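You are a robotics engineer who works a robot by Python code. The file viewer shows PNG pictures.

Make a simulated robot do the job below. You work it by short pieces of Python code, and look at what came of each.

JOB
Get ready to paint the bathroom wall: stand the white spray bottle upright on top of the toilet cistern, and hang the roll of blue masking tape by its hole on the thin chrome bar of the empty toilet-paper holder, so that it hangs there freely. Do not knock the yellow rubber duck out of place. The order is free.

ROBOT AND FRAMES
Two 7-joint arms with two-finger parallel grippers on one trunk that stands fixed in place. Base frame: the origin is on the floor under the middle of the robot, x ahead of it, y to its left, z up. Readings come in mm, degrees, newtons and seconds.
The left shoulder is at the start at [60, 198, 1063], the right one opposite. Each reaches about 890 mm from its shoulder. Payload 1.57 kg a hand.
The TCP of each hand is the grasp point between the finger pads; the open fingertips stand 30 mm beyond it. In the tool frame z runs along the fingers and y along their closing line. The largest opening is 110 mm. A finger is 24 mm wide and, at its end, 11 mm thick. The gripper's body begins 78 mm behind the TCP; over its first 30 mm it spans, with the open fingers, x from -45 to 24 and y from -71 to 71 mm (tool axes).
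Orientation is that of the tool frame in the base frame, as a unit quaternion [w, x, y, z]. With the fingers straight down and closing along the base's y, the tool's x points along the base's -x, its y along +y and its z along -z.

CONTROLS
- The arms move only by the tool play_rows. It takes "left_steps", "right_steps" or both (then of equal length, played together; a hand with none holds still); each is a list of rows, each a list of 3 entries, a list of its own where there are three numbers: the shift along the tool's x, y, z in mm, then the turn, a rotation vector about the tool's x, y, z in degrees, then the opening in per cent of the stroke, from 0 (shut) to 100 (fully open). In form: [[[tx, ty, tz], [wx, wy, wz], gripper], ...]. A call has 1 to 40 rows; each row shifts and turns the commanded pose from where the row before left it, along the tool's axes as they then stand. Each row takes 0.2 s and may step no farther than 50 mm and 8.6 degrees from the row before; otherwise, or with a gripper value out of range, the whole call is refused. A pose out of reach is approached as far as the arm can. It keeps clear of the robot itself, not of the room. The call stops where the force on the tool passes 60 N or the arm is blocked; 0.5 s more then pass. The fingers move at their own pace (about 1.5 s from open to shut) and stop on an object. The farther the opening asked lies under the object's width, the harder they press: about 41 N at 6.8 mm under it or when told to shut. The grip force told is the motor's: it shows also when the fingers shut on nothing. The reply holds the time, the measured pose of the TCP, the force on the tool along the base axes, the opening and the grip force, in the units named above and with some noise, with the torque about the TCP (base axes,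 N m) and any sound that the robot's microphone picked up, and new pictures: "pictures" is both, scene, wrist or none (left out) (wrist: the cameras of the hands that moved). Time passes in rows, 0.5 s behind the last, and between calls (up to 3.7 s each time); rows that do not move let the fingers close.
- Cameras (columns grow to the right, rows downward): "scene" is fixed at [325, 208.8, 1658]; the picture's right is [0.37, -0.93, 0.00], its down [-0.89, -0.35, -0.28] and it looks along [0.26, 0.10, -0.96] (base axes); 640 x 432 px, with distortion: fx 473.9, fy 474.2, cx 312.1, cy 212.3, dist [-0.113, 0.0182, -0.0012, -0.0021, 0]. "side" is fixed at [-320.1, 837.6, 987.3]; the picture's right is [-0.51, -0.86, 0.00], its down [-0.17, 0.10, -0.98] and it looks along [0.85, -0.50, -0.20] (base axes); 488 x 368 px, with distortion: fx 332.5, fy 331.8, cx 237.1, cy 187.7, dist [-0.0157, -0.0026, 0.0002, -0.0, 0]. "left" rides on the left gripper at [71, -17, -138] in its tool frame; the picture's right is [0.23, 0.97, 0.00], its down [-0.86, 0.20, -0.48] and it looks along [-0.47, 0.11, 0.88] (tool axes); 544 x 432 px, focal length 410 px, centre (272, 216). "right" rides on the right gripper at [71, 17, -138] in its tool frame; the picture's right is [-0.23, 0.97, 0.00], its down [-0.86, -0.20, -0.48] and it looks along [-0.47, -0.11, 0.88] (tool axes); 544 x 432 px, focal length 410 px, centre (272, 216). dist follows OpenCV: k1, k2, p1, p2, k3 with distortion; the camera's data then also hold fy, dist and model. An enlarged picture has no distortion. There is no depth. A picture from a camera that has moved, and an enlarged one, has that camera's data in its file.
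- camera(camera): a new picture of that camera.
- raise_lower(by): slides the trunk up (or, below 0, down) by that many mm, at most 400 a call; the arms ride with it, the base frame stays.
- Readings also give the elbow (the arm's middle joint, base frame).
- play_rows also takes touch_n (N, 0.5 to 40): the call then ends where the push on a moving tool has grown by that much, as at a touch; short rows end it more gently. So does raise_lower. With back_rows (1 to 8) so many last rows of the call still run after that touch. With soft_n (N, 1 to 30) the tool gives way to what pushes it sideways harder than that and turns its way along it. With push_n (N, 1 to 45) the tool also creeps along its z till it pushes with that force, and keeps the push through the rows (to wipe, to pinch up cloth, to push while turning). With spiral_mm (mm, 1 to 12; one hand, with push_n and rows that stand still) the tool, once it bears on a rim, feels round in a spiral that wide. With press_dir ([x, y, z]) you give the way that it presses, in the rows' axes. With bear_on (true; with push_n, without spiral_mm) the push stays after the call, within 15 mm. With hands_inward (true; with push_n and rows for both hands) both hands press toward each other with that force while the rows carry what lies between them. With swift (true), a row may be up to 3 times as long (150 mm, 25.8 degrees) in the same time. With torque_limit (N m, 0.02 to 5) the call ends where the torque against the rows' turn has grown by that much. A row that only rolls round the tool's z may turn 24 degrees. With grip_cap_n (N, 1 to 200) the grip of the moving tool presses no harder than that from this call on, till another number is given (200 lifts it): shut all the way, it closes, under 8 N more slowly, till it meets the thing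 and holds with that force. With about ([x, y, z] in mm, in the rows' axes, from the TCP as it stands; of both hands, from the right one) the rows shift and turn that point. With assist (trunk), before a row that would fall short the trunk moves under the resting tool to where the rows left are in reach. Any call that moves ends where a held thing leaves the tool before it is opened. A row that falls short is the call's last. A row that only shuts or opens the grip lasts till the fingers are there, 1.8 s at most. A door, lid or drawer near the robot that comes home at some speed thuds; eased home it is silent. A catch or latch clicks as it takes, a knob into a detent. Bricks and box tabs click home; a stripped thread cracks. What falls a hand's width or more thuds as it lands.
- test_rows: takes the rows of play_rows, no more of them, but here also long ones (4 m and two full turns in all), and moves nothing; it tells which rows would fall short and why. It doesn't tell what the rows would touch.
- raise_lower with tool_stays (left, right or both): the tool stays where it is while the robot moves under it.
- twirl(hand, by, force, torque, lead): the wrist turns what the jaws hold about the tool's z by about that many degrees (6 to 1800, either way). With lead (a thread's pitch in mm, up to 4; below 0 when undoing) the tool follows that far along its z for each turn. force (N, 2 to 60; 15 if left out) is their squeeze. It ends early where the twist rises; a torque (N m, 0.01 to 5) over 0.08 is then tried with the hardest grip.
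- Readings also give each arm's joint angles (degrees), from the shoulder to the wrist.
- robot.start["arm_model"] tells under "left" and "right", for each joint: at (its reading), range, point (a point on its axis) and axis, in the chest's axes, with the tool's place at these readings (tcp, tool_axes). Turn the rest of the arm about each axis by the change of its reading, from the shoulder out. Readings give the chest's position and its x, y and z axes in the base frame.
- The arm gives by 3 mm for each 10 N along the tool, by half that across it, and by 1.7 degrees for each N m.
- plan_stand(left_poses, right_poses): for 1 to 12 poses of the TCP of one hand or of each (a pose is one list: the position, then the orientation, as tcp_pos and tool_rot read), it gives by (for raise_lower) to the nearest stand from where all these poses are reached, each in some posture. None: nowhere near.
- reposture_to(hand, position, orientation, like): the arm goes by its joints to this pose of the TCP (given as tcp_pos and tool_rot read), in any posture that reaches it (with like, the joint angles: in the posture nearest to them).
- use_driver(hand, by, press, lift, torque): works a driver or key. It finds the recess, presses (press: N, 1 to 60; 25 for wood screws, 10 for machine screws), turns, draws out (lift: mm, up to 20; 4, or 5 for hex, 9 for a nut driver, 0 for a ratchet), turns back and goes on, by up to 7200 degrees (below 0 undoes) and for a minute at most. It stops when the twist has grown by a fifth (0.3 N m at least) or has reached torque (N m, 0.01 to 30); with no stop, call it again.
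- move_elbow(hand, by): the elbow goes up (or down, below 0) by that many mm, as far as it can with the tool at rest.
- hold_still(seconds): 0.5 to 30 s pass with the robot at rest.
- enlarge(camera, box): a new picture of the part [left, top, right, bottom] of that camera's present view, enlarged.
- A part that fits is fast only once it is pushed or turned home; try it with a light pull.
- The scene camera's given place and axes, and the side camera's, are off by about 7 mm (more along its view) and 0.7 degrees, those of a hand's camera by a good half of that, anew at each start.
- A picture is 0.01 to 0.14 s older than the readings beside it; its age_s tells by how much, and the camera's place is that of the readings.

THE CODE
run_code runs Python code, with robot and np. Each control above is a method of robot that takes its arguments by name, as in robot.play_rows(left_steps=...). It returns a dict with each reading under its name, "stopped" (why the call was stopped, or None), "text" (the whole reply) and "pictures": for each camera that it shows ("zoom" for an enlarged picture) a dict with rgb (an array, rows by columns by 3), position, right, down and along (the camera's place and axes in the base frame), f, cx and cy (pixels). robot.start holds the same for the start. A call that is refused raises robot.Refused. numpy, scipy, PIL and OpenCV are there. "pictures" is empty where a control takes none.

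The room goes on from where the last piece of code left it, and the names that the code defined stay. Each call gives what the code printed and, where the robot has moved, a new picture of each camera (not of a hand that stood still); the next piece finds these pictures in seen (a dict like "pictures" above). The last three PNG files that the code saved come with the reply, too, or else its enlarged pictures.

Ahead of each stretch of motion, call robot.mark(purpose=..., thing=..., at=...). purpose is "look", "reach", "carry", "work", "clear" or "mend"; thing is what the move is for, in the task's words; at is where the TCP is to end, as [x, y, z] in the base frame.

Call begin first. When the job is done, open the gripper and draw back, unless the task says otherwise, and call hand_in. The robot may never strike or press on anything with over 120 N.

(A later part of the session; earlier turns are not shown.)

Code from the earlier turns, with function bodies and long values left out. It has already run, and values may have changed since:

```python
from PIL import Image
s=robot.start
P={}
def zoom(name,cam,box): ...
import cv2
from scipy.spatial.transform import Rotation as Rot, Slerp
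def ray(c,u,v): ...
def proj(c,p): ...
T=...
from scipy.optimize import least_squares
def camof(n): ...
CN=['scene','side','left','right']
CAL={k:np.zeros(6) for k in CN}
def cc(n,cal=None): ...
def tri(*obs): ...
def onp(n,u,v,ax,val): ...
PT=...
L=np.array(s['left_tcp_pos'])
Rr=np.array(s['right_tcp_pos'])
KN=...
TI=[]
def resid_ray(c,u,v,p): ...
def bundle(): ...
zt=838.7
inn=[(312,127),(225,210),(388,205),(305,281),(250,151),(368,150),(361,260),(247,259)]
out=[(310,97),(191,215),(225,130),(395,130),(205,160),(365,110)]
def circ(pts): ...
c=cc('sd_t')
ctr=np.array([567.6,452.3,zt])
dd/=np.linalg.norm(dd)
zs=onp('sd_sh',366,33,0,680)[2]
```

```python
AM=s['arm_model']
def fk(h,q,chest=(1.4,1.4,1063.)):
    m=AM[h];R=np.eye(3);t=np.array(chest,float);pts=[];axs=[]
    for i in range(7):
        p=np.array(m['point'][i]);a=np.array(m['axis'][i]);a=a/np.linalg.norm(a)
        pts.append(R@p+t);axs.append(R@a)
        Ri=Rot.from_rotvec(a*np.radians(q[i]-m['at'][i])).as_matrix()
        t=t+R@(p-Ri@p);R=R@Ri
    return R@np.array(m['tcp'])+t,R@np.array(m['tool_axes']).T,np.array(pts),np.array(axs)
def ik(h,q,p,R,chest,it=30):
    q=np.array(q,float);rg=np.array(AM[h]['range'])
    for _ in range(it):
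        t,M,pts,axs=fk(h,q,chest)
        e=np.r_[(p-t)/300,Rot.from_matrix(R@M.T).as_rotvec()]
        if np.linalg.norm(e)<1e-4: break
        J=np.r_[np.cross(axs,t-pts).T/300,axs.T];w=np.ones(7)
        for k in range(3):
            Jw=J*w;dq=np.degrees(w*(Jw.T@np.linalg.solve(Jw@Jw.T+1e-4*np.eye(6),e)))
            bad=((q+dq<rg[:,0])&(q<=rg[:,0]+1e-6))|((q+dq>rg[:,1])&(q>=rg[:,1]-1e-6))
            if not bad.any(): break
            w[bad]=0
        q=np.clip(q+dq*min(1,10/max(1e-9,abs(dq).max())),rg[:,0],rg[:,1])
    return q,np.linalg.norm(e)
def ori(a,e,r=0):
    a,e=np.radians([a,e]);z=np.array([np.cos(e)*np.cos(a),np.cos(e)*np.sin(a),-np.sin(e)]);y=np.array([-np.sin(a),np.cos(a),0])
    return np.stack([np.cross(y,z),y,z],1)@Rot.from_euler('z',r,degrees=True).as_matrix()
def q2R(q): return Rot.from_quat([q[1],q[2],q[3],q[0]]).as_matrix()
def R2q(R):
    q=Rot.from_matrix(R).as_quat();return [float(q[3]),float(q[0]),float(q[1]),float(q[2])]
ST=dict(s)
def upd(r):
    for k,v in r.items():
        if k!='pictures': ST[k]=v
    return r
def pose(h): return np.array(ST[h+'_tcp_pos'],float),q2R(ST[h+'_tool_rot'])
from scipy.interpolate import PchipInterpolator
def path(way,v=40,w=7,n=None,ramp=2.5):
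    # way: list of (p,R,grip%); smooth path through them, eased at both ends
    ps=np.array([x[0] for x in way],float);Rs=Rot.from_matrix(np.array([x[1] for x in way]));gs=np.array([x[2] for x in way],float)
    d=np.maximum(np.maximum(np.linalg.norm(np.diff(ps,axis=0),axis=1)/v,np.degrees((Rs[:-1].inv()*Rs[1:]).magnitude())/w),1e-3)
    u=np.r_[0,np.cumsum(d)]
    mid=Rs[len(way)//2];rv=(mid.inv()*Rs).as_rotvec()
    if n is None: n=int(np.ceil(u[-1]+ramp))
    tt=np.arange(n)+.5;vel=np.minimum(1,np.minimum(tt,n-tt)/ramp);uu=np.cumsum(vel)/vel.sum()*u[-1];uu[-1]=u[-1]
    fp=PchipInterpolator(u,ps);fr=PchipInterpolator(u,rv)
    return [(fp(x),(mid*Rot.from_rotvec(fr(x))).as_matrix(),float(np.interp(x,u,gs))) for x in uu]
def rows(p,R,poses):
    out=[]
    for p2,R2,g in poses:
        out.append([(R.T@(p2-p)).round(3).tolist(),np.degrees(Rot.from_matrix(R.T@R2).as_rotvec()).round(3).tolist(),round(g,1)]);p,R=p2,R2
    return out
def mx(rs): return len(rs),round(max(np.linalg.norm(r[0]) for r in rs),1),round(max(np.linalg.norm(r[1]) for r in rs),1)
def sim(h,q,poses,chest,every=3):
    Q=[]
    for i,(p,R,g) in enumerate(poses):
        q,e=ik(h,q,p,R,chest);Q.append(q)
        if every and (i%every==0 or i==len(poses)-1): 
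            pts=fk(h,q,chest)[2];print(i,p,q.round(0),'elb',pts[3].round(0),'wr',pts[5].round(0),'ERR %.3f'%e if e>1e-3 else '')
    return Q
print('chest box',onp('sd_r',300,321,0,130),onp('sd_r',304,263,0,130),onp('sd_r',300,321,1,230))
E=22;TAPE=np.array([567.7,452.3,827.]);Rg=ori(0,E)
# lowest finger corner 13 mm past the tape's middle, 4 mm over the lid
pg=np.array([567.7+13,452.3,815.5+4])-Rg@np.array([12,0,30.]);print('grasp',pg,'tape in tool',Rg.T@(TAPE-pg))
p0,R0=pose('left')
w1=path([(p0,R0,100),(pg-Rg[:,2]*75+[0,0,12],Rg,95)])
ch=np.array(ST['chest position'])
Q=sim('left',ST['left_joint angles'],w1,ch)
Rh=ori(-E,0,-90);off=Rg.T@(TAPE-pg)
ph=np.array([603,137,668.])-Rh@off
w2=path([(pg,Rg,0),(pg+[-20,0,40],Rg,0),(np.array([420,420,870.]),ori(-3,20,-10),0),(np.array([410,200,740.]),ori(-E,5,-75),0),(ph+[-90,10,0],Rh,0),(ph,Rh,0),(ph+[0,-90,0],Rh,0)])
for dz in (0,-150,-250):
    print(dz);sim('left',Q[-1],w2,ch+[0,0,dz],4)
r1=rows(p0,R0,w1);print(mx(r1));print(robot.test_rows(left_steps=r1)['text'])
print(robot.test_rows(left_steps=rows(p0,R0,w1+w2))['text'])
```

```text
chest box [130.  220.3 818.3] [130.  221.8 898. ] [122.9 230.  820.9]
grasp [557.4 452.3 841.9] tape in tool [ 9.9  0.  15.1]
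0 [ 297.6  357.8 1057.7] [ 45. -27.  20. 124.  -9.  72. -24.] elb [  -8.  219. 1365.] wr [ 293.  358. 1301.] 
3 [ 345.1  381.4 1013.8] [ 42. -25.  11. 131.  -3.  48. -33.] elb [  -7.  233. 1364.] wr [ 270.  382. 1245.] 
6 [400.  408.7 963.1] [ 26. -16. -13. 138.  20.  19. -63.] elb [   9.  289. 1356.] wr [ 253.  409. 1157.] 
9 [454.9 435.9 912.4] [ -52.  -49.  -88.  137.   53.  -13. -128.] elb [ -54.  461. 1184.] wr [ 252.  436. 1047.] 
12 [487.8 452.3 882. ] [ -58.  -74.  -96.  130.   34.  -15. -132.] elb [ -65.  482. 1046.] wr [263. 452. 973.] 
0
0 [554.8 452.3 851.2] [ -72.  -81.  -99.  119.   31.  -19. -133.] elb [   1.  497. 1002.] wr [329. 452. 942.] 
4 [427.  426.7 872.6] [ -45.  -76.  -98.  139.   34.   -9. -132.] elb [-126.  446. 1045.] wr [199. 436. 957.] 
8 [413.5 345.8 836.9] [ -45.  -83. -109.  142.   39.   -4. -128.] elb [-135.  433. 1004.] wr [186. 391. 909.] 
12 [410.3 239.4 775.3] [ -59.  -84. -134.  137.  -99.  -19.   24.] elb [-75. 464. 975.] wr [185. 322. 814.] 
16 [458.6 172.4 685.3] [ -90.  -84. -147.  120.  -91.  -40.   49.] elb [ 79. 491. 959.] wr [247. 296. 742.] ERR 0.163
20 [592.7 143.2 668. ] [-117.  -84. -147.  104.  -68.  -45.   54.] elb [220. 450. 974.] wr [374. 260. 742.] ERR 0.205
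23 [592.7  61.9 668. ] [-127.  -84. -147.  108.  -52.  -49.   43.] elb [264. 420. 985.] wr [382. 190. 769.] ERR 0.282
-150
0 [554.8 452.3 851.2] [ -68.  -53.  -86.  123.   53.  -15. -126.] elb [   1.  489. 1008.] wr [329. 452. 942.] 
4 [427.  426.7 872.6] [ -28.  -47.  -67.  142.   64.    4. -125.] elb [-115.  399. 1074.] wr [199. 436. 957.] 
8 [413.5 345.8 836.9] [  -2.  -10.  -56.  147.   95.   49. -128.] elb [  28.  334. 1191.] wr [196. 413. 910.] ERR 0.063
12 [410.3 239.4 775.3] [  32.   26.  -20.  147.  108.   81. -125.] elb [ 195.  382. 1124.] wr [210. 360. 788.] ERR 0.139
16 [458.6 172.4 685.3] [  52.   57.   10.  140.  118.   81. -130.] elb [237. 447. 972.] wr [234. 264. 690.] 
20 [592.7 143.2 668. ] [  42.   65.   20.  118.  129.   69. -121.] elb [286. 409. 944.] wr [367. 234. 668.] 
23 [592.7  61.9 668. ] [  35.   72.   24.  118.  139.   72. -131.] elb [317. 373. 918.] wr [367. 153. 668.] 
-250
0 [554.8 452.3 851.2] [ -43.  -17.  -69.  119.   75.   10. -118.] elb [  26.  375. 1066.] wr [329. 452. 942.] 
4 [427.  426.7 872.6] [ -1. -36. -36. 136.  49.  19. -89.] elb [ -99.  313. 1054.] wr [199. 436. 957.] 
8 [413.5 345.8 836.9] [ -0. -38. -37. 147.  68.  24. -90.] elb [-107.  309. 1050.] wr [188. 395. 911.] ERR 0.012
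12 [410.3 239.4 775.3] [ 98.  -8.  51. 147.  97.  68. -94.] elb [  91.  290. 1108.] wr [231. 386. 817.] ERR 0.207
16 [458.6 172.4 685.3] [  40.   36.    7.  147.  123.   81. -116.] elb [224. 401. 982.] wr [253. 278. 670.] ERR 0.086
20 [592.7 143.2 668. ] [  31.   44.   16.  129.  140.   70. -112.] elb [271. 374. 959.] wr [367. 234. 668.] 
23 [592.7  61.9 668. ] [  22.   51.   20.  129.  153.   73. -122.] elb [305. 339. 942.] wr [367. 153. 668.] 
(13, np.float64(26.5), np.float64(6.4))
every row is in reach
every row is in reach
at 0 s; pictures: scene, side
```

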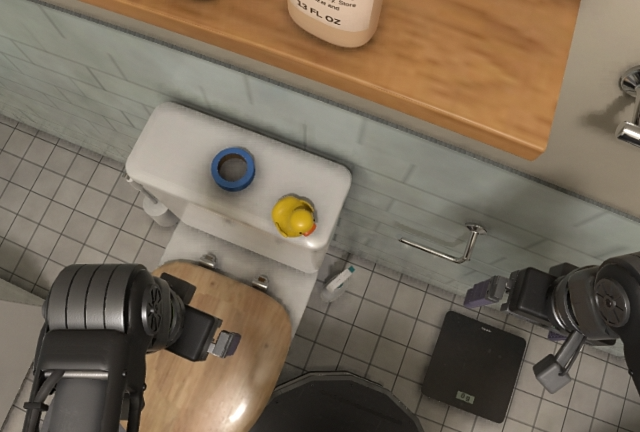

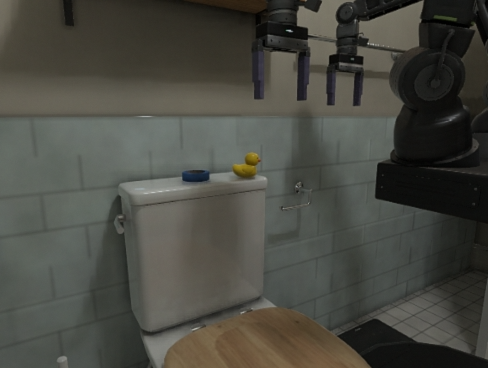

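```python
print('duck top',onp('sd_c',398,84,1,292),tri(('sc_hg',523,80),('sd_c',398,102)))
print('lid side',onp('sc_b',295,0,2,790),onp('sc_b',270,68,2,790))
print('lid front',onp('sc_b',0,2,2,775),onp('sc_b',170,82,2,775),onp('sd_c',250,208,0,487))
BOX={'lid':([484,238,770],[665,660,816]),'cistern':([492,245,430],[665,652,775]),'duck':([478,265,815],[562,352,900]),
'wall':([670,-2000,0],[900,2000,2500]),'shelf':([510,98,1333],[680,850,1360]),'toilet':([-60,242,0],[670,655,435]),'seat':([-60,235,430],[400,660,475]),
'holder':([594,-58,654],[671,114,743]),'rail':([605,-620,1245],[680,15,1295]),'bracket':([660,150,1220],[680,185,1336])}
def boxpts(lo,hi,n=4): return np.array(np.meshgrid(*[np.linspace(a,b,n) for a,b in zip(lo,hi)])).reshape(3,-1).T
def handpts(h,wd):
    o=wd/2;cy=-17 if h=='left' else 17
    cyl=np.array([[48*np.cos(a),48*np.sin(a),z] for a in np.linspace(0,6.28,16) for z in np.linspace(-140,-285,7)])
    return np.r_[boxpts([-12,o,-78],[12,o+14,30]),boxpts([-12,-o-14,-78],[12,-o,30]),boxpts([-45,-max(52,o+16),-135],[26,max(52,o+16),-78]),cyl,boxpts([45,cy-26,-165],[98,cy+26,-120])]
def clear(h,poses,wd=None,extra=None,skip=(),boxes=None):
    out={}
    for i,(p,R,g) in enumerate(poses):
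        pts=handpts(h,g*1.1 if wd is None else wd)
        if extra is not None: pts=np.r_[pts,extra]
        W=pts@R.T+p
        for k,(lo,hi) in {**BOX,**(boxes or {})}.items():
            if k in skip: continue
            d=np.linalg.norm(np.maximum(0,np.maximum(np.array(lo)-W,W-np.array(hi))),axis=1).min()
            if k not in out or d<out[k][0]: out[k]=(round(float(d)),i)
    return {k:v for k,v in out.items() if v[0]<80}
E=16;Rg=ori(0,E)
pg=np.array([567.7+15,452.3,815.5+4])-Rg@np.array([12,0,30.]);off=Rg.T@(TAPE-pg);print('grasp',pg,off)
ppre=pg-Rg[:,2]*55+[0,0,8]
w1=path([(p0,R0,100),(np.array([450,425,935.]),ori(0,42),97),(ppre,Rg,95)],w=6.5)
tp=np.array([[39.5*np.cos(a),39.5*np.sin(a),z] for a in np.linspace(0,6.28,16) for z in(-12,12)]);tp=(tp+TAPE-pg)@Rg
def Rax(ax,d): return Rot.from_euler(ax,d,degrees=True).as_matrix()
Rh=Rax('z',5)@Rax('y',25)@Rax('x',-90)@Rg
ph=np.array([603,137,668.])-Rh@off
w2=path([(pg,Rg,0),(pg+[3,-5,50],Rg,0),(np.array([572,370,965.]),ori(-12,26,0),0),(np.array([580,200,965.]),ori(-18,33,-15),0),(np.array([585,140,860.]),ori(-12,30,-55),0),(ph,Rh,0)])
print(clear('left',w1),clear('left',w2[1:],79,tp,boxes={'rh':([430,-105,1030],[506,40,1300])}))
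r1=rows(p0,R0,w1);print(mx(r1),mx(rows(pg,Rg,w2)))
print(robot.test_rows(left_steps=rows(p0,R0,w1+[(pg,Rg,95)]+w2+[(ph+[0,-90,0],Rh,0),(ph+[0,-90,-28],Rh,0),(ph+[0,-90,-28]-Rh[:,2]*90,Rh,0)]))['text'])
```

```text
duck top [514.1 292.  890.8] (array([513.4, 292.9, 871. ]), array([0.4, 0.4]))
lid side [538.8 236.4 790. ] [506.5 235.7 790. ]
lid front [492.8 358.4 775. ] [487.3 274.7 775. ] [487.  485.6 779.4]
grasp [557.2 452.3 839.3] [ 8.9  0.  13.5]
{'lid': (27, 13), 'cistern': (68, 13), 'duck': (12, 8)} {'lid': (15, 17), 'cistern': (24, 22), 'duck': (29, 2), 'wall': (26, 22), 'holder': (3, 19)}
(14, np.float64(30.7), np.float64(6.4)) (24, np.float64(45.4), np.float64(7.6))
Traceback (most recent call last):
  File "code13", line 35, in <module>
    print(robot.test_rows(left_steps=rows(p0,R0,w1+[(pg,Rg,95)]+w2+[(ph+[0,-90,0],Rh,0),(ph+[0,-90,-28],Rh,0),(ph+[0,-90,-28]-Rh[:,2]*90,Rh,0)]))['text'])
          ~~~~~~~~~~~~~~~^^^^^^^^^^^^^^^^^^^^^^^^^^^^^^^^^^^^^^^^^^^^^^^^^^^^^^^^^^^^^^^^^^^^^^^^^^^^^^^^^^^^^^^^^^^^^^^^^^^^^^^^^^^^^^^^^^^^^^^^
Refused: the rows must be a list of 1 to 40 entries
at 0 s; pictures: none, as the robot has not moved
```

```python
BOX['lid']=([485,235,770],[665,660,816]);BOX['duck']=([478,265,815],[562,352,893])
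del BOX['holder'];BOX['bar']=([596,-40,654],[610,114,680]);BOX['post']=([592,-58,660],[671,-10,743])
w1=path([(p0,R0,100),(np.array([440,446,935.]),ori(0,42),97),(ppre,Rg,95)],w=6.5)
Rh=Rax('z',7)@Rax('y',20)@Rax('x',-90)@Rg
ph=np.array([603,139,668.])-Rh@off;print(ph,Rh[:,2].round(2).tolist())
def carry1(pg,Rg):
    return path([(pg,Rg,0),(pg+[3,-3,50],Rg,0),(np.array([572,370,962.]),ori(-12,24,0),0),(np.array([570,200,962.]),ori(-18,32,-20),0),(np.array([545,125,860.]),ori(-12,30,-60),0),(np.array([533,142,730.]),ori(-10,22,-86),0),(ph+[-50,0,12],Rh,0)],v=38)
w2=carry1(pg,Rg)
print(clear('left',w1),clear('left',w2[1:],79,tp,boxes={'rh':([430,-105,1030],[506,40,1300])}),clear('left',[(ph,Rh,0)],79,tp))
print([round(np.linalg.norm(p-R[:,2]*243-[60,198,1063])) for p,R,g in w2])
r1=rows(p0,R0,w1);print(mx(r1),mx(rows(pg,Rg,w2)))
print(robot.test_rows(left_steps=rows(p0,R0,w1[1::2]+[(pg,Rg,95)]+w2[::2]+[(ph,Rh,0),(ph+[0,-90,0],Rh,0),(ph+[0,-90,-28],Rh,0),(ph+[0,-90,-28]-Rh[:,2]*90,Rh,0)]))['text'])
```

```text
[591.7 150.  671.6] [0.93, -0.16, -0.33]
{'lid': (27, 13), 'cistern': (68, 13), 'duck': (30, 9)} {'lid': (25, 21), 'cistern': (36, 21), 'duck': (34, 2), 'wall': (50, 4), 'bar': (18, 20), 'rh': (75, 12)} {'lid': (17, 0), 'cistern': (26, 0), 'duck': (69, 0), 'wall': (26, 0), 'bar': (26, 0)}
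[395, 387, 378, 372, 370, 360, 346, 335, 327, 322, 316, 308, 301, 295, 292, 292, 295, 303, 319, 341, 368, 387, 394]
(14, np.float64(31.5), np.float64(6.4)) (23, np.float64(43.8), np.float64(7.6))
left hand would fall short: row 17, 18, 19, 20, 21, 22, 23, 24 (row 17: joint 5 at its end (1 is at the shoulder); short by 20.0 mm and 6.0 degrees; another posture of the arm reaches the last pose; with assist the robot looks for a place from which the rows are in reach)
at 0 s; pictures: scene, side
```

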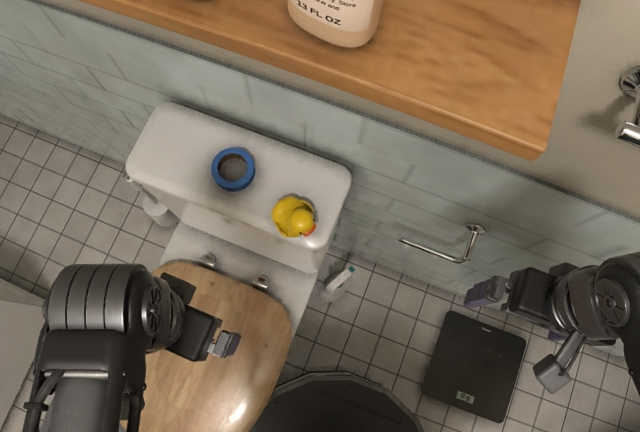

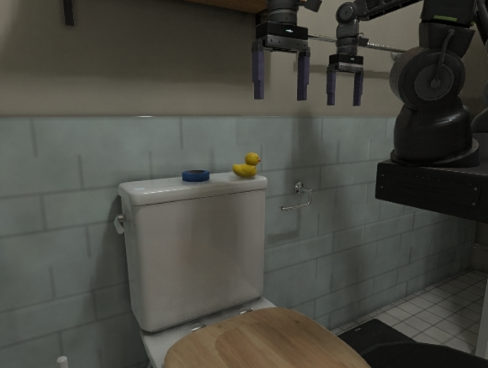

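```python
q0=np.array(ST['left_joint angles'])
for seed in ([45,-10,10,120,-30,-50,20],[35,0,-10,120,-40,-50,20],[20,-10,-25,120,-50,-50,20],[55,-10,10,120,-30,-50,20]):
    q,e=ik('left',seed,ppre,Rg,ch,100)
    ps=[(*fk('left',q0+(q-q0)*t,ch)[:2],100) for t in np.linspace(0,1,11)]
    print(q.round(0),round(e,4),fk('left',q,ch)[2][3],clear('left',ps));print('   ',[p.round(0).tolist() for p,R,g in ps[::2]])
q,e=ik('left',[35,0,-10,120,-40,-50,20],ppre,Rg,ch,100)
_=sim('left',q,[(pg,Rg,0)]+w2+[(ph,Rh,0),(ph+[0,-90,-28],Rh,0)],ch,3)
```

```text
[ 52.  29.  -1. 126. -56. -60.   0.] 0.0001 [ 170.6  421.2 1249.7] {'lid': (22, 9), 'cistern': (63, 9), 'duck': (31, 10)}
    [[295.0, 356.0, 1062.0], [367.0, 437.0, 1003.0], [428.0, 492.0, 951.0], [476.0, 512.0, 908.0], [504.0, 495.0, 876.0], [504.0, 452.0, 862.0]]
[ 40.  30. -15. 126. -54. -65.   4.] 0.0 [ 196.5  402.1 1254.3] {'lid': (24, 9), 'cistern': (65, 9), 'duck': (31, 10)}
    [[295.0, 356.0, 1062.0], [371.0, 438.0, 1003.0], [433.0, 495.0, 952.0], [480.0, 516.0, 909.0], [507.0, 498.0, 878.0], [504.0, 452.0, 862.0]]
[ 27.  33. -29. 126. -52. -71.   9.] 0.0001 [ 225.9  378.2 1255.1] {'lid': (23, 9), 'cistern': (64, 9), 'duck': (31, 10)}
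    [[295.0, 356.0, 1062.0], [375.0, 438.0, 1001.0], [438.0, 496.0, 946.0], [484.0, 517.0, 903.0], [508.0, 500.0, 874.0], [504.0, 452.0, 862.0]]
[ 57.  29.   4. 126. -56. -58.  -1.] 0.0 [ 161.4  427.6 1247.2] {'lid': (20, 9), 'cistern': (61, 9), 'duck': (31, 10)}
    [[295.0, 356.0, 1062.0], [366.0, 436.0, 1003.0], [426.0, 491.0, 950.0], [474.0, 510.0, 905.0], [502.0, 493.0, 874.0], [504.0, 452.0, 862.0]]
0 [557.2 452.3 839.3] [ 37.  38. -12. 117. -49. -62.   4.] elb [ 228.  404. 1226.] wr [324. 452. 906.] 
3 [561.9 444.6 904.3] [ 34.  26. -12. 122. -51. -54.   9.] elb [ 194.  382. 1275.] wr [329. 447. 973.] 
6 [572.  350.1 962. ] [ 25.  12.  -7. 126. -67. -35.  25.] elb [ 148.  344. 1323.] wr [ 358.  400. 1066.] 
9 [570.7 225.9 962. ] [ 13.  10.  -0. 132. -44. -21.  23.] elb [ 146.  320. 1336.] wr [ 373.  288. 1089.] 
12 [564.6 164.3 946.7] [  4.  14.  -0. 136. -15. -25.  17.] elb [ 168.  305. 1334.] wr [ 367.  225. 1074.] 
15 [550.2 129.1 888.4] [  2.  26.   2. 139.   0. -43.  27.] elb [ 229.  292. 1306.] wr [ 347.  177. 1012.] 
18 [538.4 129.6 810. ] [ 10.  45.   5. 137.  -5. -63.  44.] elb [ 300.  303. 1230.] wr [326. 171. 921.] 
21 [535.4 145.5 708.8] [ 22.  69.   4. 124. -20. -78.  60.] elb [ 339.  331. 1097.] wr [312. 185. 795.] 
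24 [591.7 150.  671.6] [ 24.  76.   5. 108. -22. -70.  68.] elb [ 343.  326. 1059.] wr [366. 190. 752.] 
25 [591.7  60.  643.6] [ 17.  88.  10. 100. -14. -73.  62.] elb [ 358.  271. 1014.] wr [366. 100. 724.]
at 0 s; pictures: none, as the robot has not moved
```

```python
ppre=pg-Rg[:,2]*58+[0,0,12]
robot.mark(purpose='reach',thing='roll of blue masking tape',at=pg.round(1).tolist())
r=upd(robot.reposture_to(hand='left',position=ppre.tolist(),orientation=R2q(Rg),like=[46,28,-8,126,-55,-62,2]))
print(ppre,r['text'])
zoom('sd_g1','side',[150,140,240,208]);zoom('sc_g1','scene',[160,130,300,240])
```

```text
[501.4 452.3 867.3] clock: 3.9
left_tcp_pos: [502.1, 451.9, 866.7]
left_tool_rot: [0.6, -0.001, 0.8, -0.001]
left_wrist_force: [-0.8, 0.8, -0.6]
left_moment: [0.03, 0.0, -0.04]
left_gripper_width: 110.0
left_grip_force: 0.1
left_joint angles: [46.2, 27.9, -8.0, 127.3, -55.6, -62.0, 2.8]
left_elbow: [179.1, 408.5, 1258.0]
right_tcp_pos: [461.0, -31.5, 1061.0]
right_tool_rot: [-0.001, 0.0, 1.0, -0.001]
right_wrist_force: [0.6, 0.4, 0.6]
right_moment: [-0.01, -0.01, 0.0]
right_gripper_width: 109.9
right_grip_force: 0.1
right_joint angles: [-45.0, 22.0, -17.7, 92.8, -11.4, 76.0, 31.6]
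right_elbow: [172.2, -199.4, 1351.7]
trunk travel left (down, up): [-511.0, 79.0]
chest position: [1.2, 1.4, 1062.5]
chest axes: [[1.0, 0.0, -0.0013], [0.0, 1.0, -0.0011], [0.0013, 0.0011, 1.0]]
at 4 s; pictures: scene, left, side, 032_zoom.png, 033_zoom.png
```

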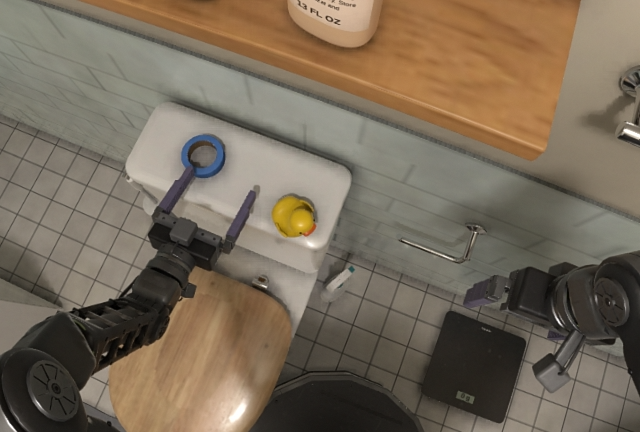

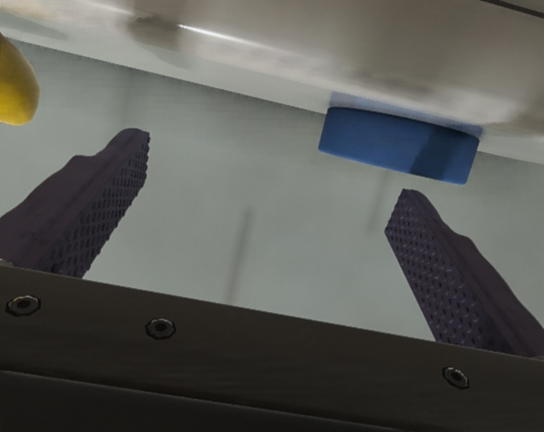

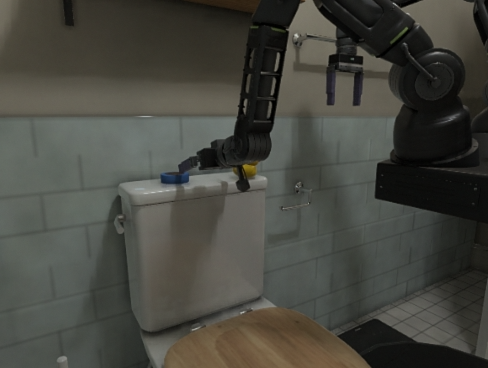

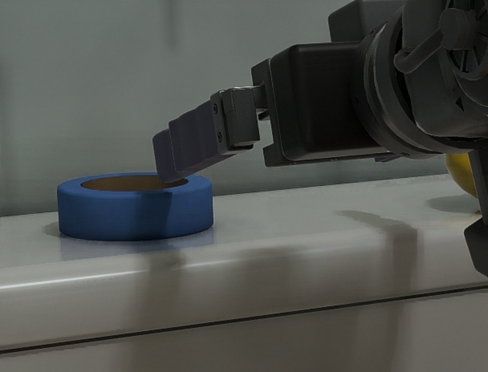

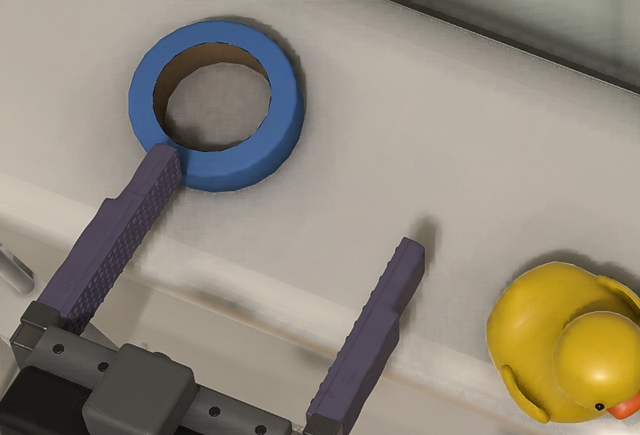

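```python
P['l_1']=seen['left']
pl,Rl=pose('left')
print('duck eye',onp('sc_g1',599,407,2,875.9))
print('tape',tri(('sc_g1',212,96.5),('sd_g1',134,183)))
inn=[(216,42),(153,100),(271,97),(210,151),(172,59),(256,59),(251,136)]
print(circ([onp('sc_g1',u,v,2,zt) for u,v in inn]))
for n in ('sc_g1','sd_g1','l_1'):
    for sy in(1,-1):
        pts=np.array([pl+Rl@np.array([dx,sy*dy,30]) for dx in(-12,12) for dy in (55,66)]);print(n,sy,proj(cc(n),pts).round(1).tolist())
zoom('l_g1','left',[290,70,510,245])
c=circ([onp('sc_g1',u,v,2,zt) for u,v in inn])[0]
def overlay(n,curves,fn,sc=2):
    im=cv2.resize(P[n]['rgb'].astype(np.uint8),None,fx=sc,fy=sc,interpolation=cv2.INTER_CUBIC)
    for cu in curves:
        for u,v in proj(cc(n),np.array(cu).reshape(-1,3)): cv2.circle(im,(int(round(u*sc)),int(round(v*sc))),1,(255,0,0),-1)
    Image.fromarray(im).save(fn)
ring=lambda c,r,z:[[c[0]+r*np.cos(a),c[1]+r*np.sin(a),z] for a in np.linspace(0,6.283,60)]
overlay('l_g1',[ring(c,39.5,zt),ring(c,39.5,815.5),[pl+Rl@np.array([dx,dy,30]) for dx in(-12,12) for dy in (55,66)]],'o1.png')
```

```text
duck eye [491.4 285.5 875.9]
tape (array([570.7, 515.8, 838.4]), array([0., 0.]))
(array([570.7, 515.7]), np.float64(27.739242592180663))
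sc_g1 1 [[180.5, 146.5], [158.5, 138.0], [185.9, 177.0], [164.3, 168.7]]
sc_g1 -1 [[403.9, 232.5], [426.5, 241.2], [403.9, 261.3], [426.0, 269.8]]
sd_g1 1 [[173.3, 130.1], [152.7, 131.7], [180.1, 176.9], [159.4, 178.7]]
sd_g1 -1 [[366.8, 115.1], [384.9, 113.7], [373.3, 159.2], [391.5, 157.5]]
l_1 1 [[382.3, 229.6], [404.4, 234.2], [401.4, 183.9], [424.7, 189.0]]
l_1 -1 [[145.6, 181.1], [120.2, 175.9], [150.4, 128.9], [123.3, 122.9]]
at 4 s; pictures: o1.png
```

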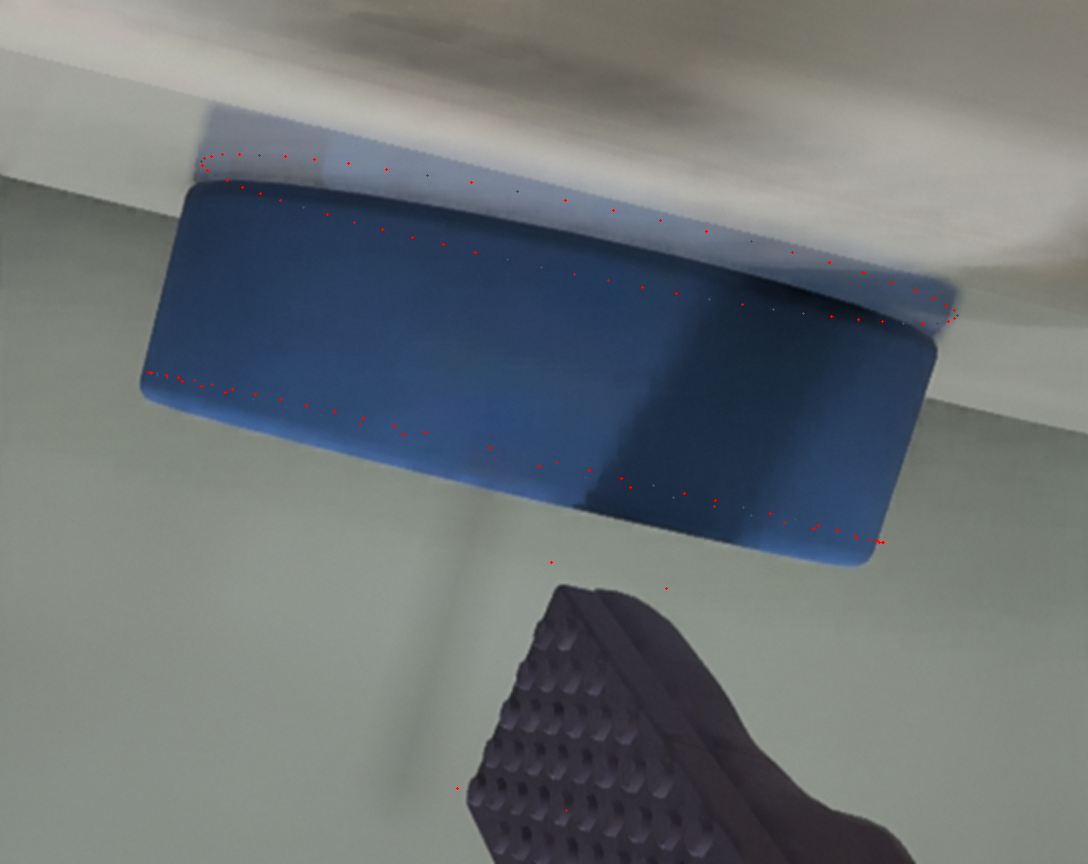

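```python
TAPE=np.array([572.,515.6,827.5]);pg=TAPE-Rg@off
pl,Rl=pose('left')
w=path([(pl,Rl,100),(np.array([503,505,866.]),Rg,100),(np.array([525,515.6,852.]),Rg,98),(pg,Rg,92)],v=24,ramp=2)
rs=rows(pl,Rl,w);print(pg,mx(rs),[p.round(0).tolist() for p,_,_ in w])
robot.mark(purpose='reach',thing='roll of blue masking tape',at=pg.round(1).tolist())
r=upd(robot.play_rows(left_steps=rs))
def brief(r,h):
    print(r['stopped'],{k.replace(h+'_',''):v for k,v in r.items() if k.startswith(h+'_')},r.get('chest position'),[l for l in r['text'].split('\n') if 'sound' in l.lower() or 'heard' in l.lower()])
brief(r,'left')
z=zoom('sc_g2','scene',[140,110,280,220])
rgb=z['rgb'].astype(int);m=(rgb[...,2]-rgb[...,0]>45)&(rgb[...,1]>rgb[...,0]+15);vv,uu=np.nonzero(m)
cen=onp('sc_g2',uu.mean(),vv.mean(),2,834);print('blue centre',cen)
if r['stopped'] is None and np.linalg.norm(cen[:2]-TAPE[:2])<9 and np.linalg.norm(r['left_wrist_force'])<4:
    r=upd(robot.play_rows(left_steps=[[[0,0,0],[0,0,0],0]],grip_cap_n=25));brief(r,'left')
zoom('sd_g2','side',[140,140,230,208])
```

```text
[561.5 515.6 839.8] (7, np.float64(24.6), np.float64(0.1)) [[502.0, 460.0, 867.0], [502.0, 482.0, 867.0], [503.0, 502.0, 866.0], [516.0, 514.0, 857.0], [538.0, 516.0, 847.0], [555.0, 516.0, 841.0], [561.0, 516.0, 840.0]]
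None {'tcp_pos': [560.9, 515.6, 840.6], 'tool_rot': [0.601, 0.001, 0.799, 0.001], 'wrist_force': [0.1, 0.3, 0.4], 'moment': [0.02, 0.0, -0.01], 'gripper_width': 100.9, 'grip_force': 0.1, 'joint angles': [46.4, 38.6, -7.5, 107.1, -59.0, -57.3, 11.9], 'elbow': [206.5, 426.2, 1213.1]} [1.4, 1.5, 1062.5] []
blue centre [568.3 515.3 834. ]
None {'tcp_pos': [561.2, 517.5, 840.8], 'tool_rot': [0.602, 0.001, 0.798, 0.001], 'wrist_force': [-0.9, 0.2, -0.4], 'mean force': [-0.04, 0.1, 0.39], 'moment': [0.04, 0.0, 0.04], 'gripper_width': 78.5, 'grip_force': 22.7, 'joint angles': [46.5, 38.8, -7.5, 106.9, -59.0, -57.5, 12.0], 'elbow': [207.9, 427.9, 1211.0]} [1.3, 1.5, 1062.5] []
at 7 s; pictures: scene, left, side, 037_zoom.png, 039_zoom.png
```

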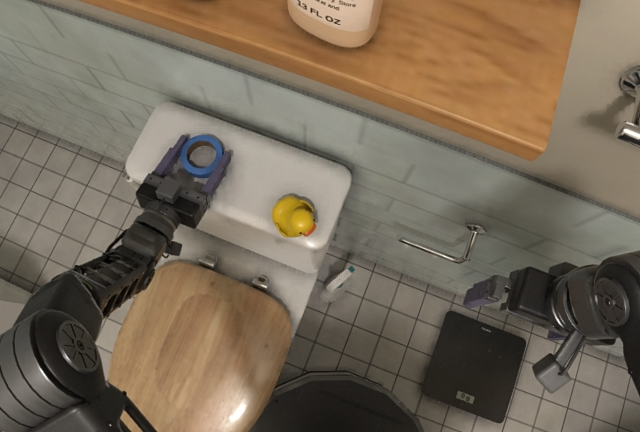

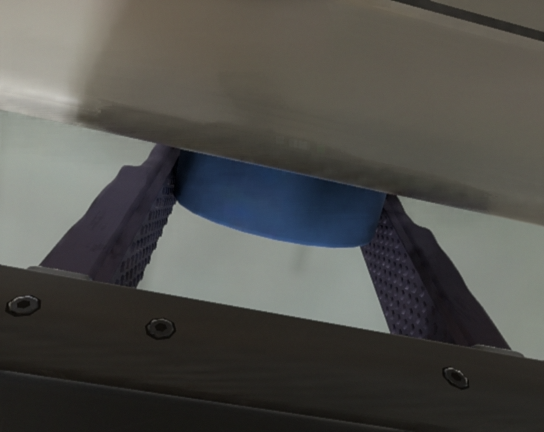

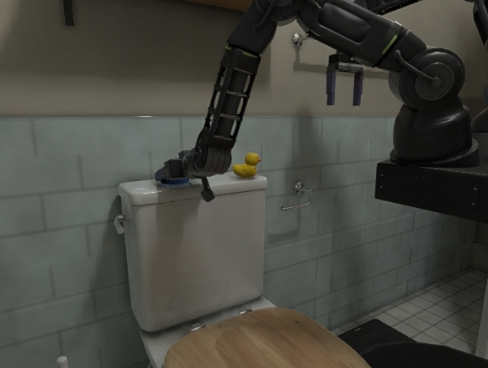

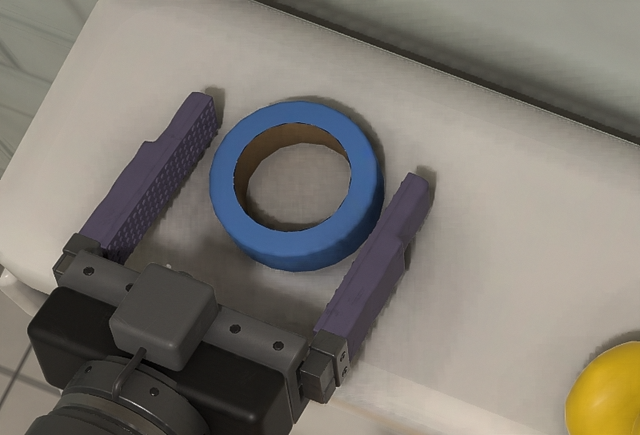

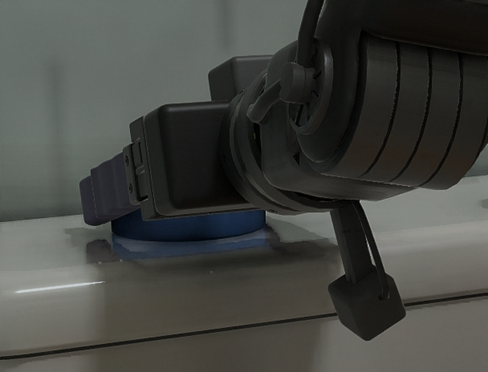

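```python
pl,Rl=pose('left')
off=Rl.T@(np.array([571.5,pl[1],827.5])-pl);print('off',off)
AX=Rl.T@np.array([0,0,1.])
Rh=Rax('z',7)@Rax('y',22)@Rax('x',-90)@Rl
ph=np.array([603,137,668.])-Rh@off
w2=path([(pl,Rl,0),(pl+[2,-8,45],Rl,0),(np.array([572,385,960.]),ori(-10,24,0),0),(np.array([570,200,962.]),ori(-18,32,-20),0),(np.array([545,125,860.]),ori(-12,31,-60),0),(np.array([535,141,735.]),ori(-10,26,-86),0),(ph+[-35,0,8],Rh,0)],v=38)
print(clear('left',w2[2:],79,tp,boxes={'rh':([430,-105,1030],[506,40,1300])}))
rs=rows(pl,Rl,w2);print(mx(rs))
t=robot.test_rows(left_steps=rows(pl,Rl,w2+[(ph,Rh,0),(ph+[0,-90,0],Rh,0),(ph+[0,-90,-28],Rh,0),(ph+[0,-90,-28]-Rh[:,2]*90,Rh,0)]))['text'];print(t)
if t.startswith('every row'):
    robot.mark(purpose='carry',thing='roll of blue masking tape',at=w2[-1][0].round(1).tolist())
    r=upd(robot.play_rows(left_steps=rs));brief(r,'left')
    zoom('sc_h2','scene',[340,195,500,305]);zoom('sd_h2','side',[255,165,335,235])
```

```text
off [10.  -0.  13.6]
{'lid': (22, 22), 'cistern': (33, 22), 'duck': (40, 7), 'wall': (49, 3), 'bar': (15, 20), 'rh': (74, 13)}
(25, np.float64(42.4), np.float64(7.5))
every row is in reach
None {'tcp_pos': [556.8, 146.1, 681.3], 'tool_rot': [0.341, -0.561, 0.603, -0.453], 'wrist_force': [-0.3, -0.1, -1.0], 'moment': [0.0, 0.04, -0.02], 'gripper_width': 78.4, 'grip_force': 22.6, 'joint angles': [28.8, 73.8, 8.6, 116.4, -23.2, -72.4, 61.8], 'elbow': [329.8, 350.4, 1062.2]} [1.0, 0.4, 1063.1] []
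at 12 s; pictures: scene, left, side, 043_zoom.png, 044_zoom.png
```

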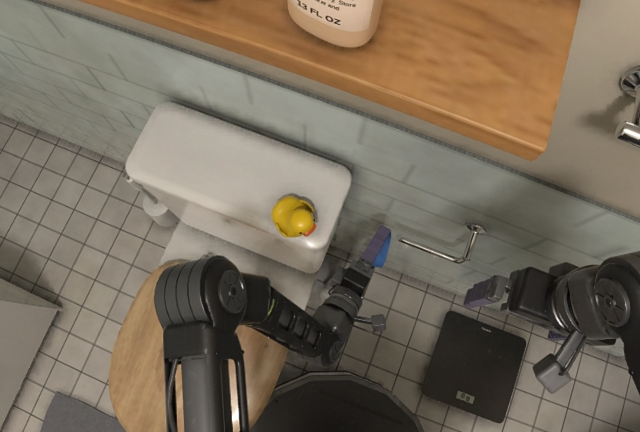

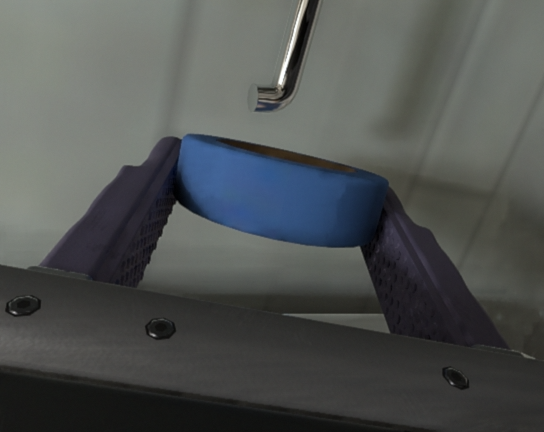

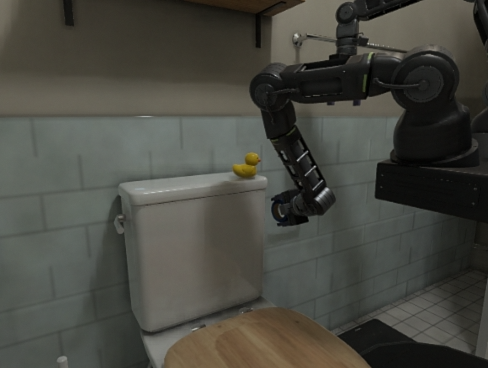

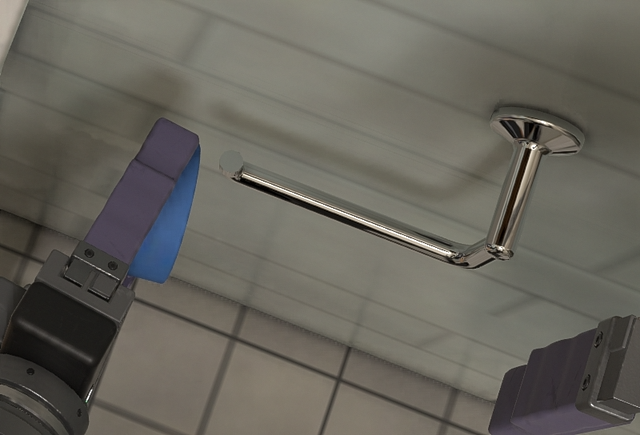

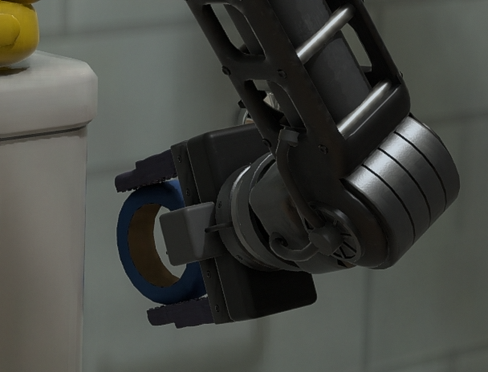

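```python
pl,Rl=pose('left')
P['l_2']=seen['left']
def ring3(c,ax,r,n=50):
    a=np.cross(ax,[0.3,0.1,1]);a/=np.linalg.norm(a);b=np.cross(ax,a);return [c+r*(a*np.cos(t)+b*np.sin(t)) for t in np.linspace(0,6.283,n)]
c=pl+Rl@off;ax=Rl@AX;print(c,ax.round(2).tolist())
cur=[ring3(c+ax*s_*11.5,ax,r_) for s_ in(1,-1) for r_ in(28,39.5)]+[ring3(np.array([603.1,107.3,679.1]),np.array([0,0,1.]),6.5,12)]
zoom('l_h2','left',[150,30,410,236])
for i,n in enumerate(('l_h2','sc_h2','sd_h2')): overlay(n,cur,f'o{i}.png')
print(tri(('l_2',253,98),('sc_h2',231,162)))
print('bar',[onp('sd_h',u,v,0,603.2) for u,v in[(130,277),(130,301),(290,250),(290,272)]])
```

```text
[567.9 134.1 677.5] [-0.12, 0.99, 0.0]
(array([602.1, 108.8, 681.1]), array([1.4, 1.4]))
bar [array([603.2,  89.2, 671.5]), array([603.2,  88.9, 659.2]), array([603.2, -14.9, 671.2]), array([603.2, -15.5, 659.5])]
at 12 s; pictures: o0.png, o1.png, o2.png
```

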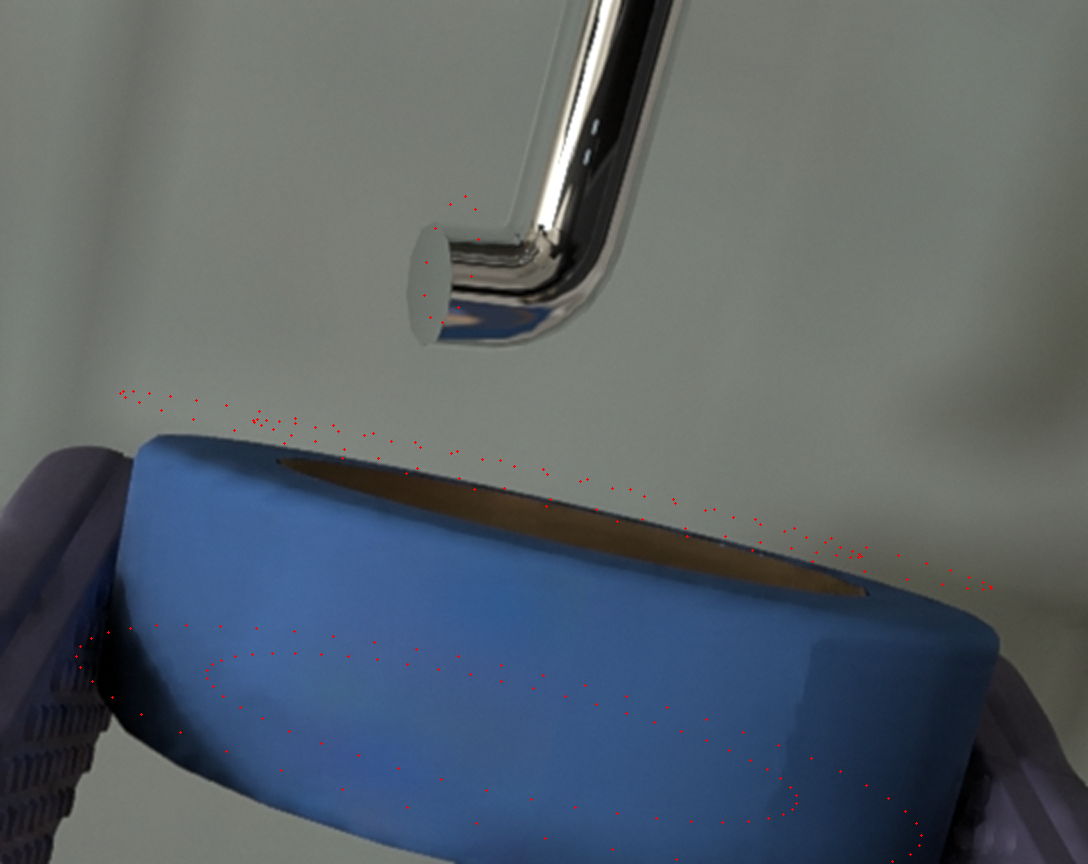

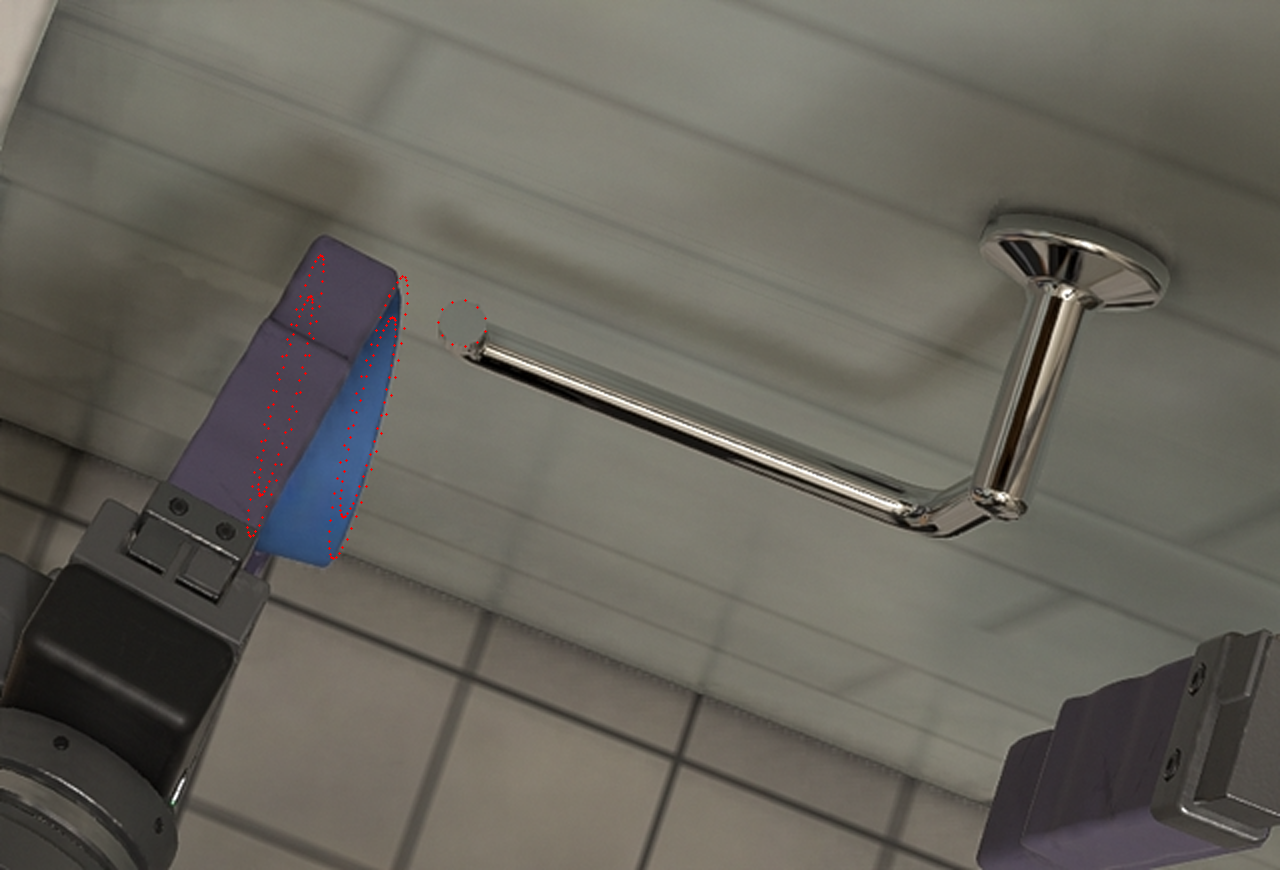

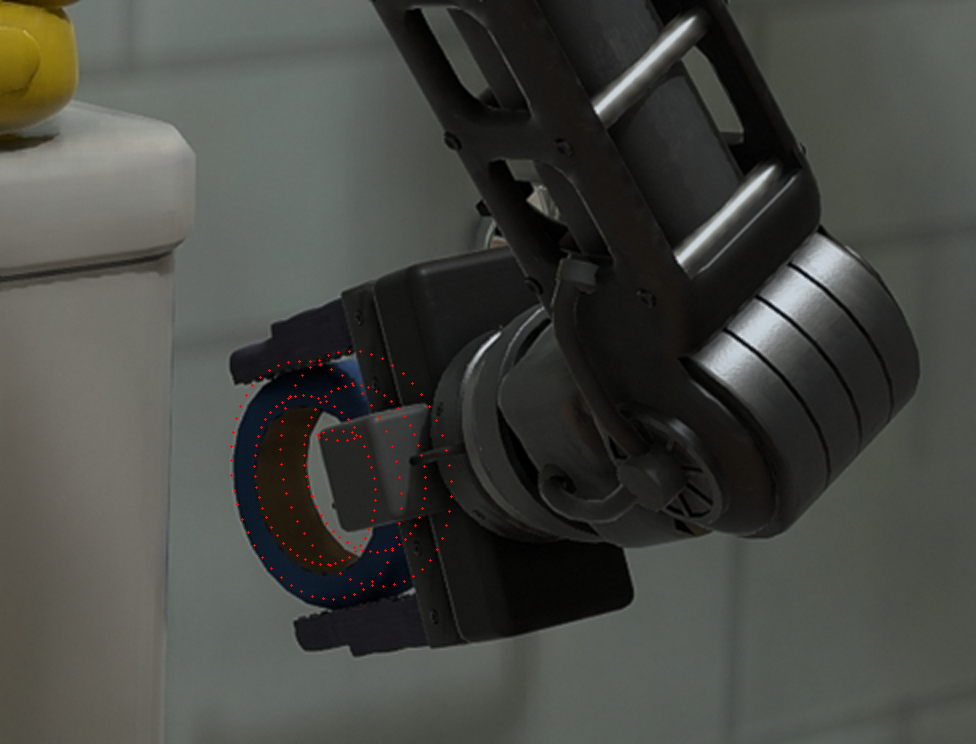

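```python
Rh2=Rax('z',-6.5)@Rl
tc=lambda c,R:(np.array(c,float)-R@off,R,0)
w=path([(pl,Rl,0),tc([598,134,672],Rl),tc([603.5,118,671],Rl),tc([603.5,80,670],Rax('z',-4)@Rl),tc([603.5,48,653],Rh2)],v=17,ramp=2)
rs=rows(pl,Rl,w);print(mx(rs),clear('left',w,79,skip=('bar',)));print([(p+R@off).round(0).tolist() for p,R,g in w])
robot.mark(purpose='carry',thing='roll of blue masking tape',at=(w[-1][0]-[0,0,7]).round(1).tolist())
r=upd(robot.play_rows(left_steps=rs));brief(r,'left')
if r['stopped'] is None and np.linalg.norm(r['left_wrist_force'])<3:
    pl,Rl=pose('left')
    r=upd(robot.play_rows(left_steps=rows(pl,Rl,[(pl-[0,0,2*k],Rl,0) for k in range(1,6)]),touch_n=2));brief(r,'left')
pl,Rl=pose('left');print(pl+Rl@off)
zoom('sc_h3','scene',[370,205,500,295])
```

```text
(10, np.float64(15.3), np.float64(2.1)) {'lid': (20, 2), 'cistern': (30, 2), 'duck': (65, 0), 'wall': (27, 9), 'post': (52, 9)}
[[573.0, 134.0, 677.0], [586.0, 134.0, 674.0], [598.0, 134.0, 672.0], [603.0, 120.0, 671.0], [604.0, 105.0, 671.0], [604.0, 89.0, 670.0], [603.0, 75.0, 669.0], [603.0, 61.0, 663.0], [603.0, 51.0, 656.0], [604.0, 48.0, 653.0]]
None {'tcp_pos': [594.5, 63.3, 656.6], 'tool_rot': [0.313, -0.528, 0.632, -0.473], 'wrist_force': [0.2, 0.1, -0.5], 'moment': [-0.04, -0.01, 0.02], 'gripper_width': 78.4, 'grip_force': 22.4, 'joint angles': [21.9, 82.6, 12.3, 103.7, -21.4, -65.3, 60.0], 'elbow': [349.3, 300.5, 1031.4]} [1.1, 0.1, 1063.1] []
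stopped in row 4 (left hand): the force on the tool changed by as much as was asked; the commanded pose now lies on the row's line, as far along as the tool got {'tcp_pos': [594.8, 61.6, 653.2], 'tool_rot': [0.314, -0.528, 0.631, -0.473], 'wrist_force': [-0.1, -0.7, -0.6], 'moment': [0.0, 0.04, 0.05], 'gripper_width': 78.4, 'grip_force': 22.3, 'joint angles': [21.9, 83.2, 12.2, 103.0, -21.6, -65.2, 60.1], 'elbow': [351.6, 301.1, 1028.1]} [1.1, 0.2, 1063.0] []
[604.5  48.4 649.4]
at 16 s; pictures: scene, left, side, 049_zoom.png
```

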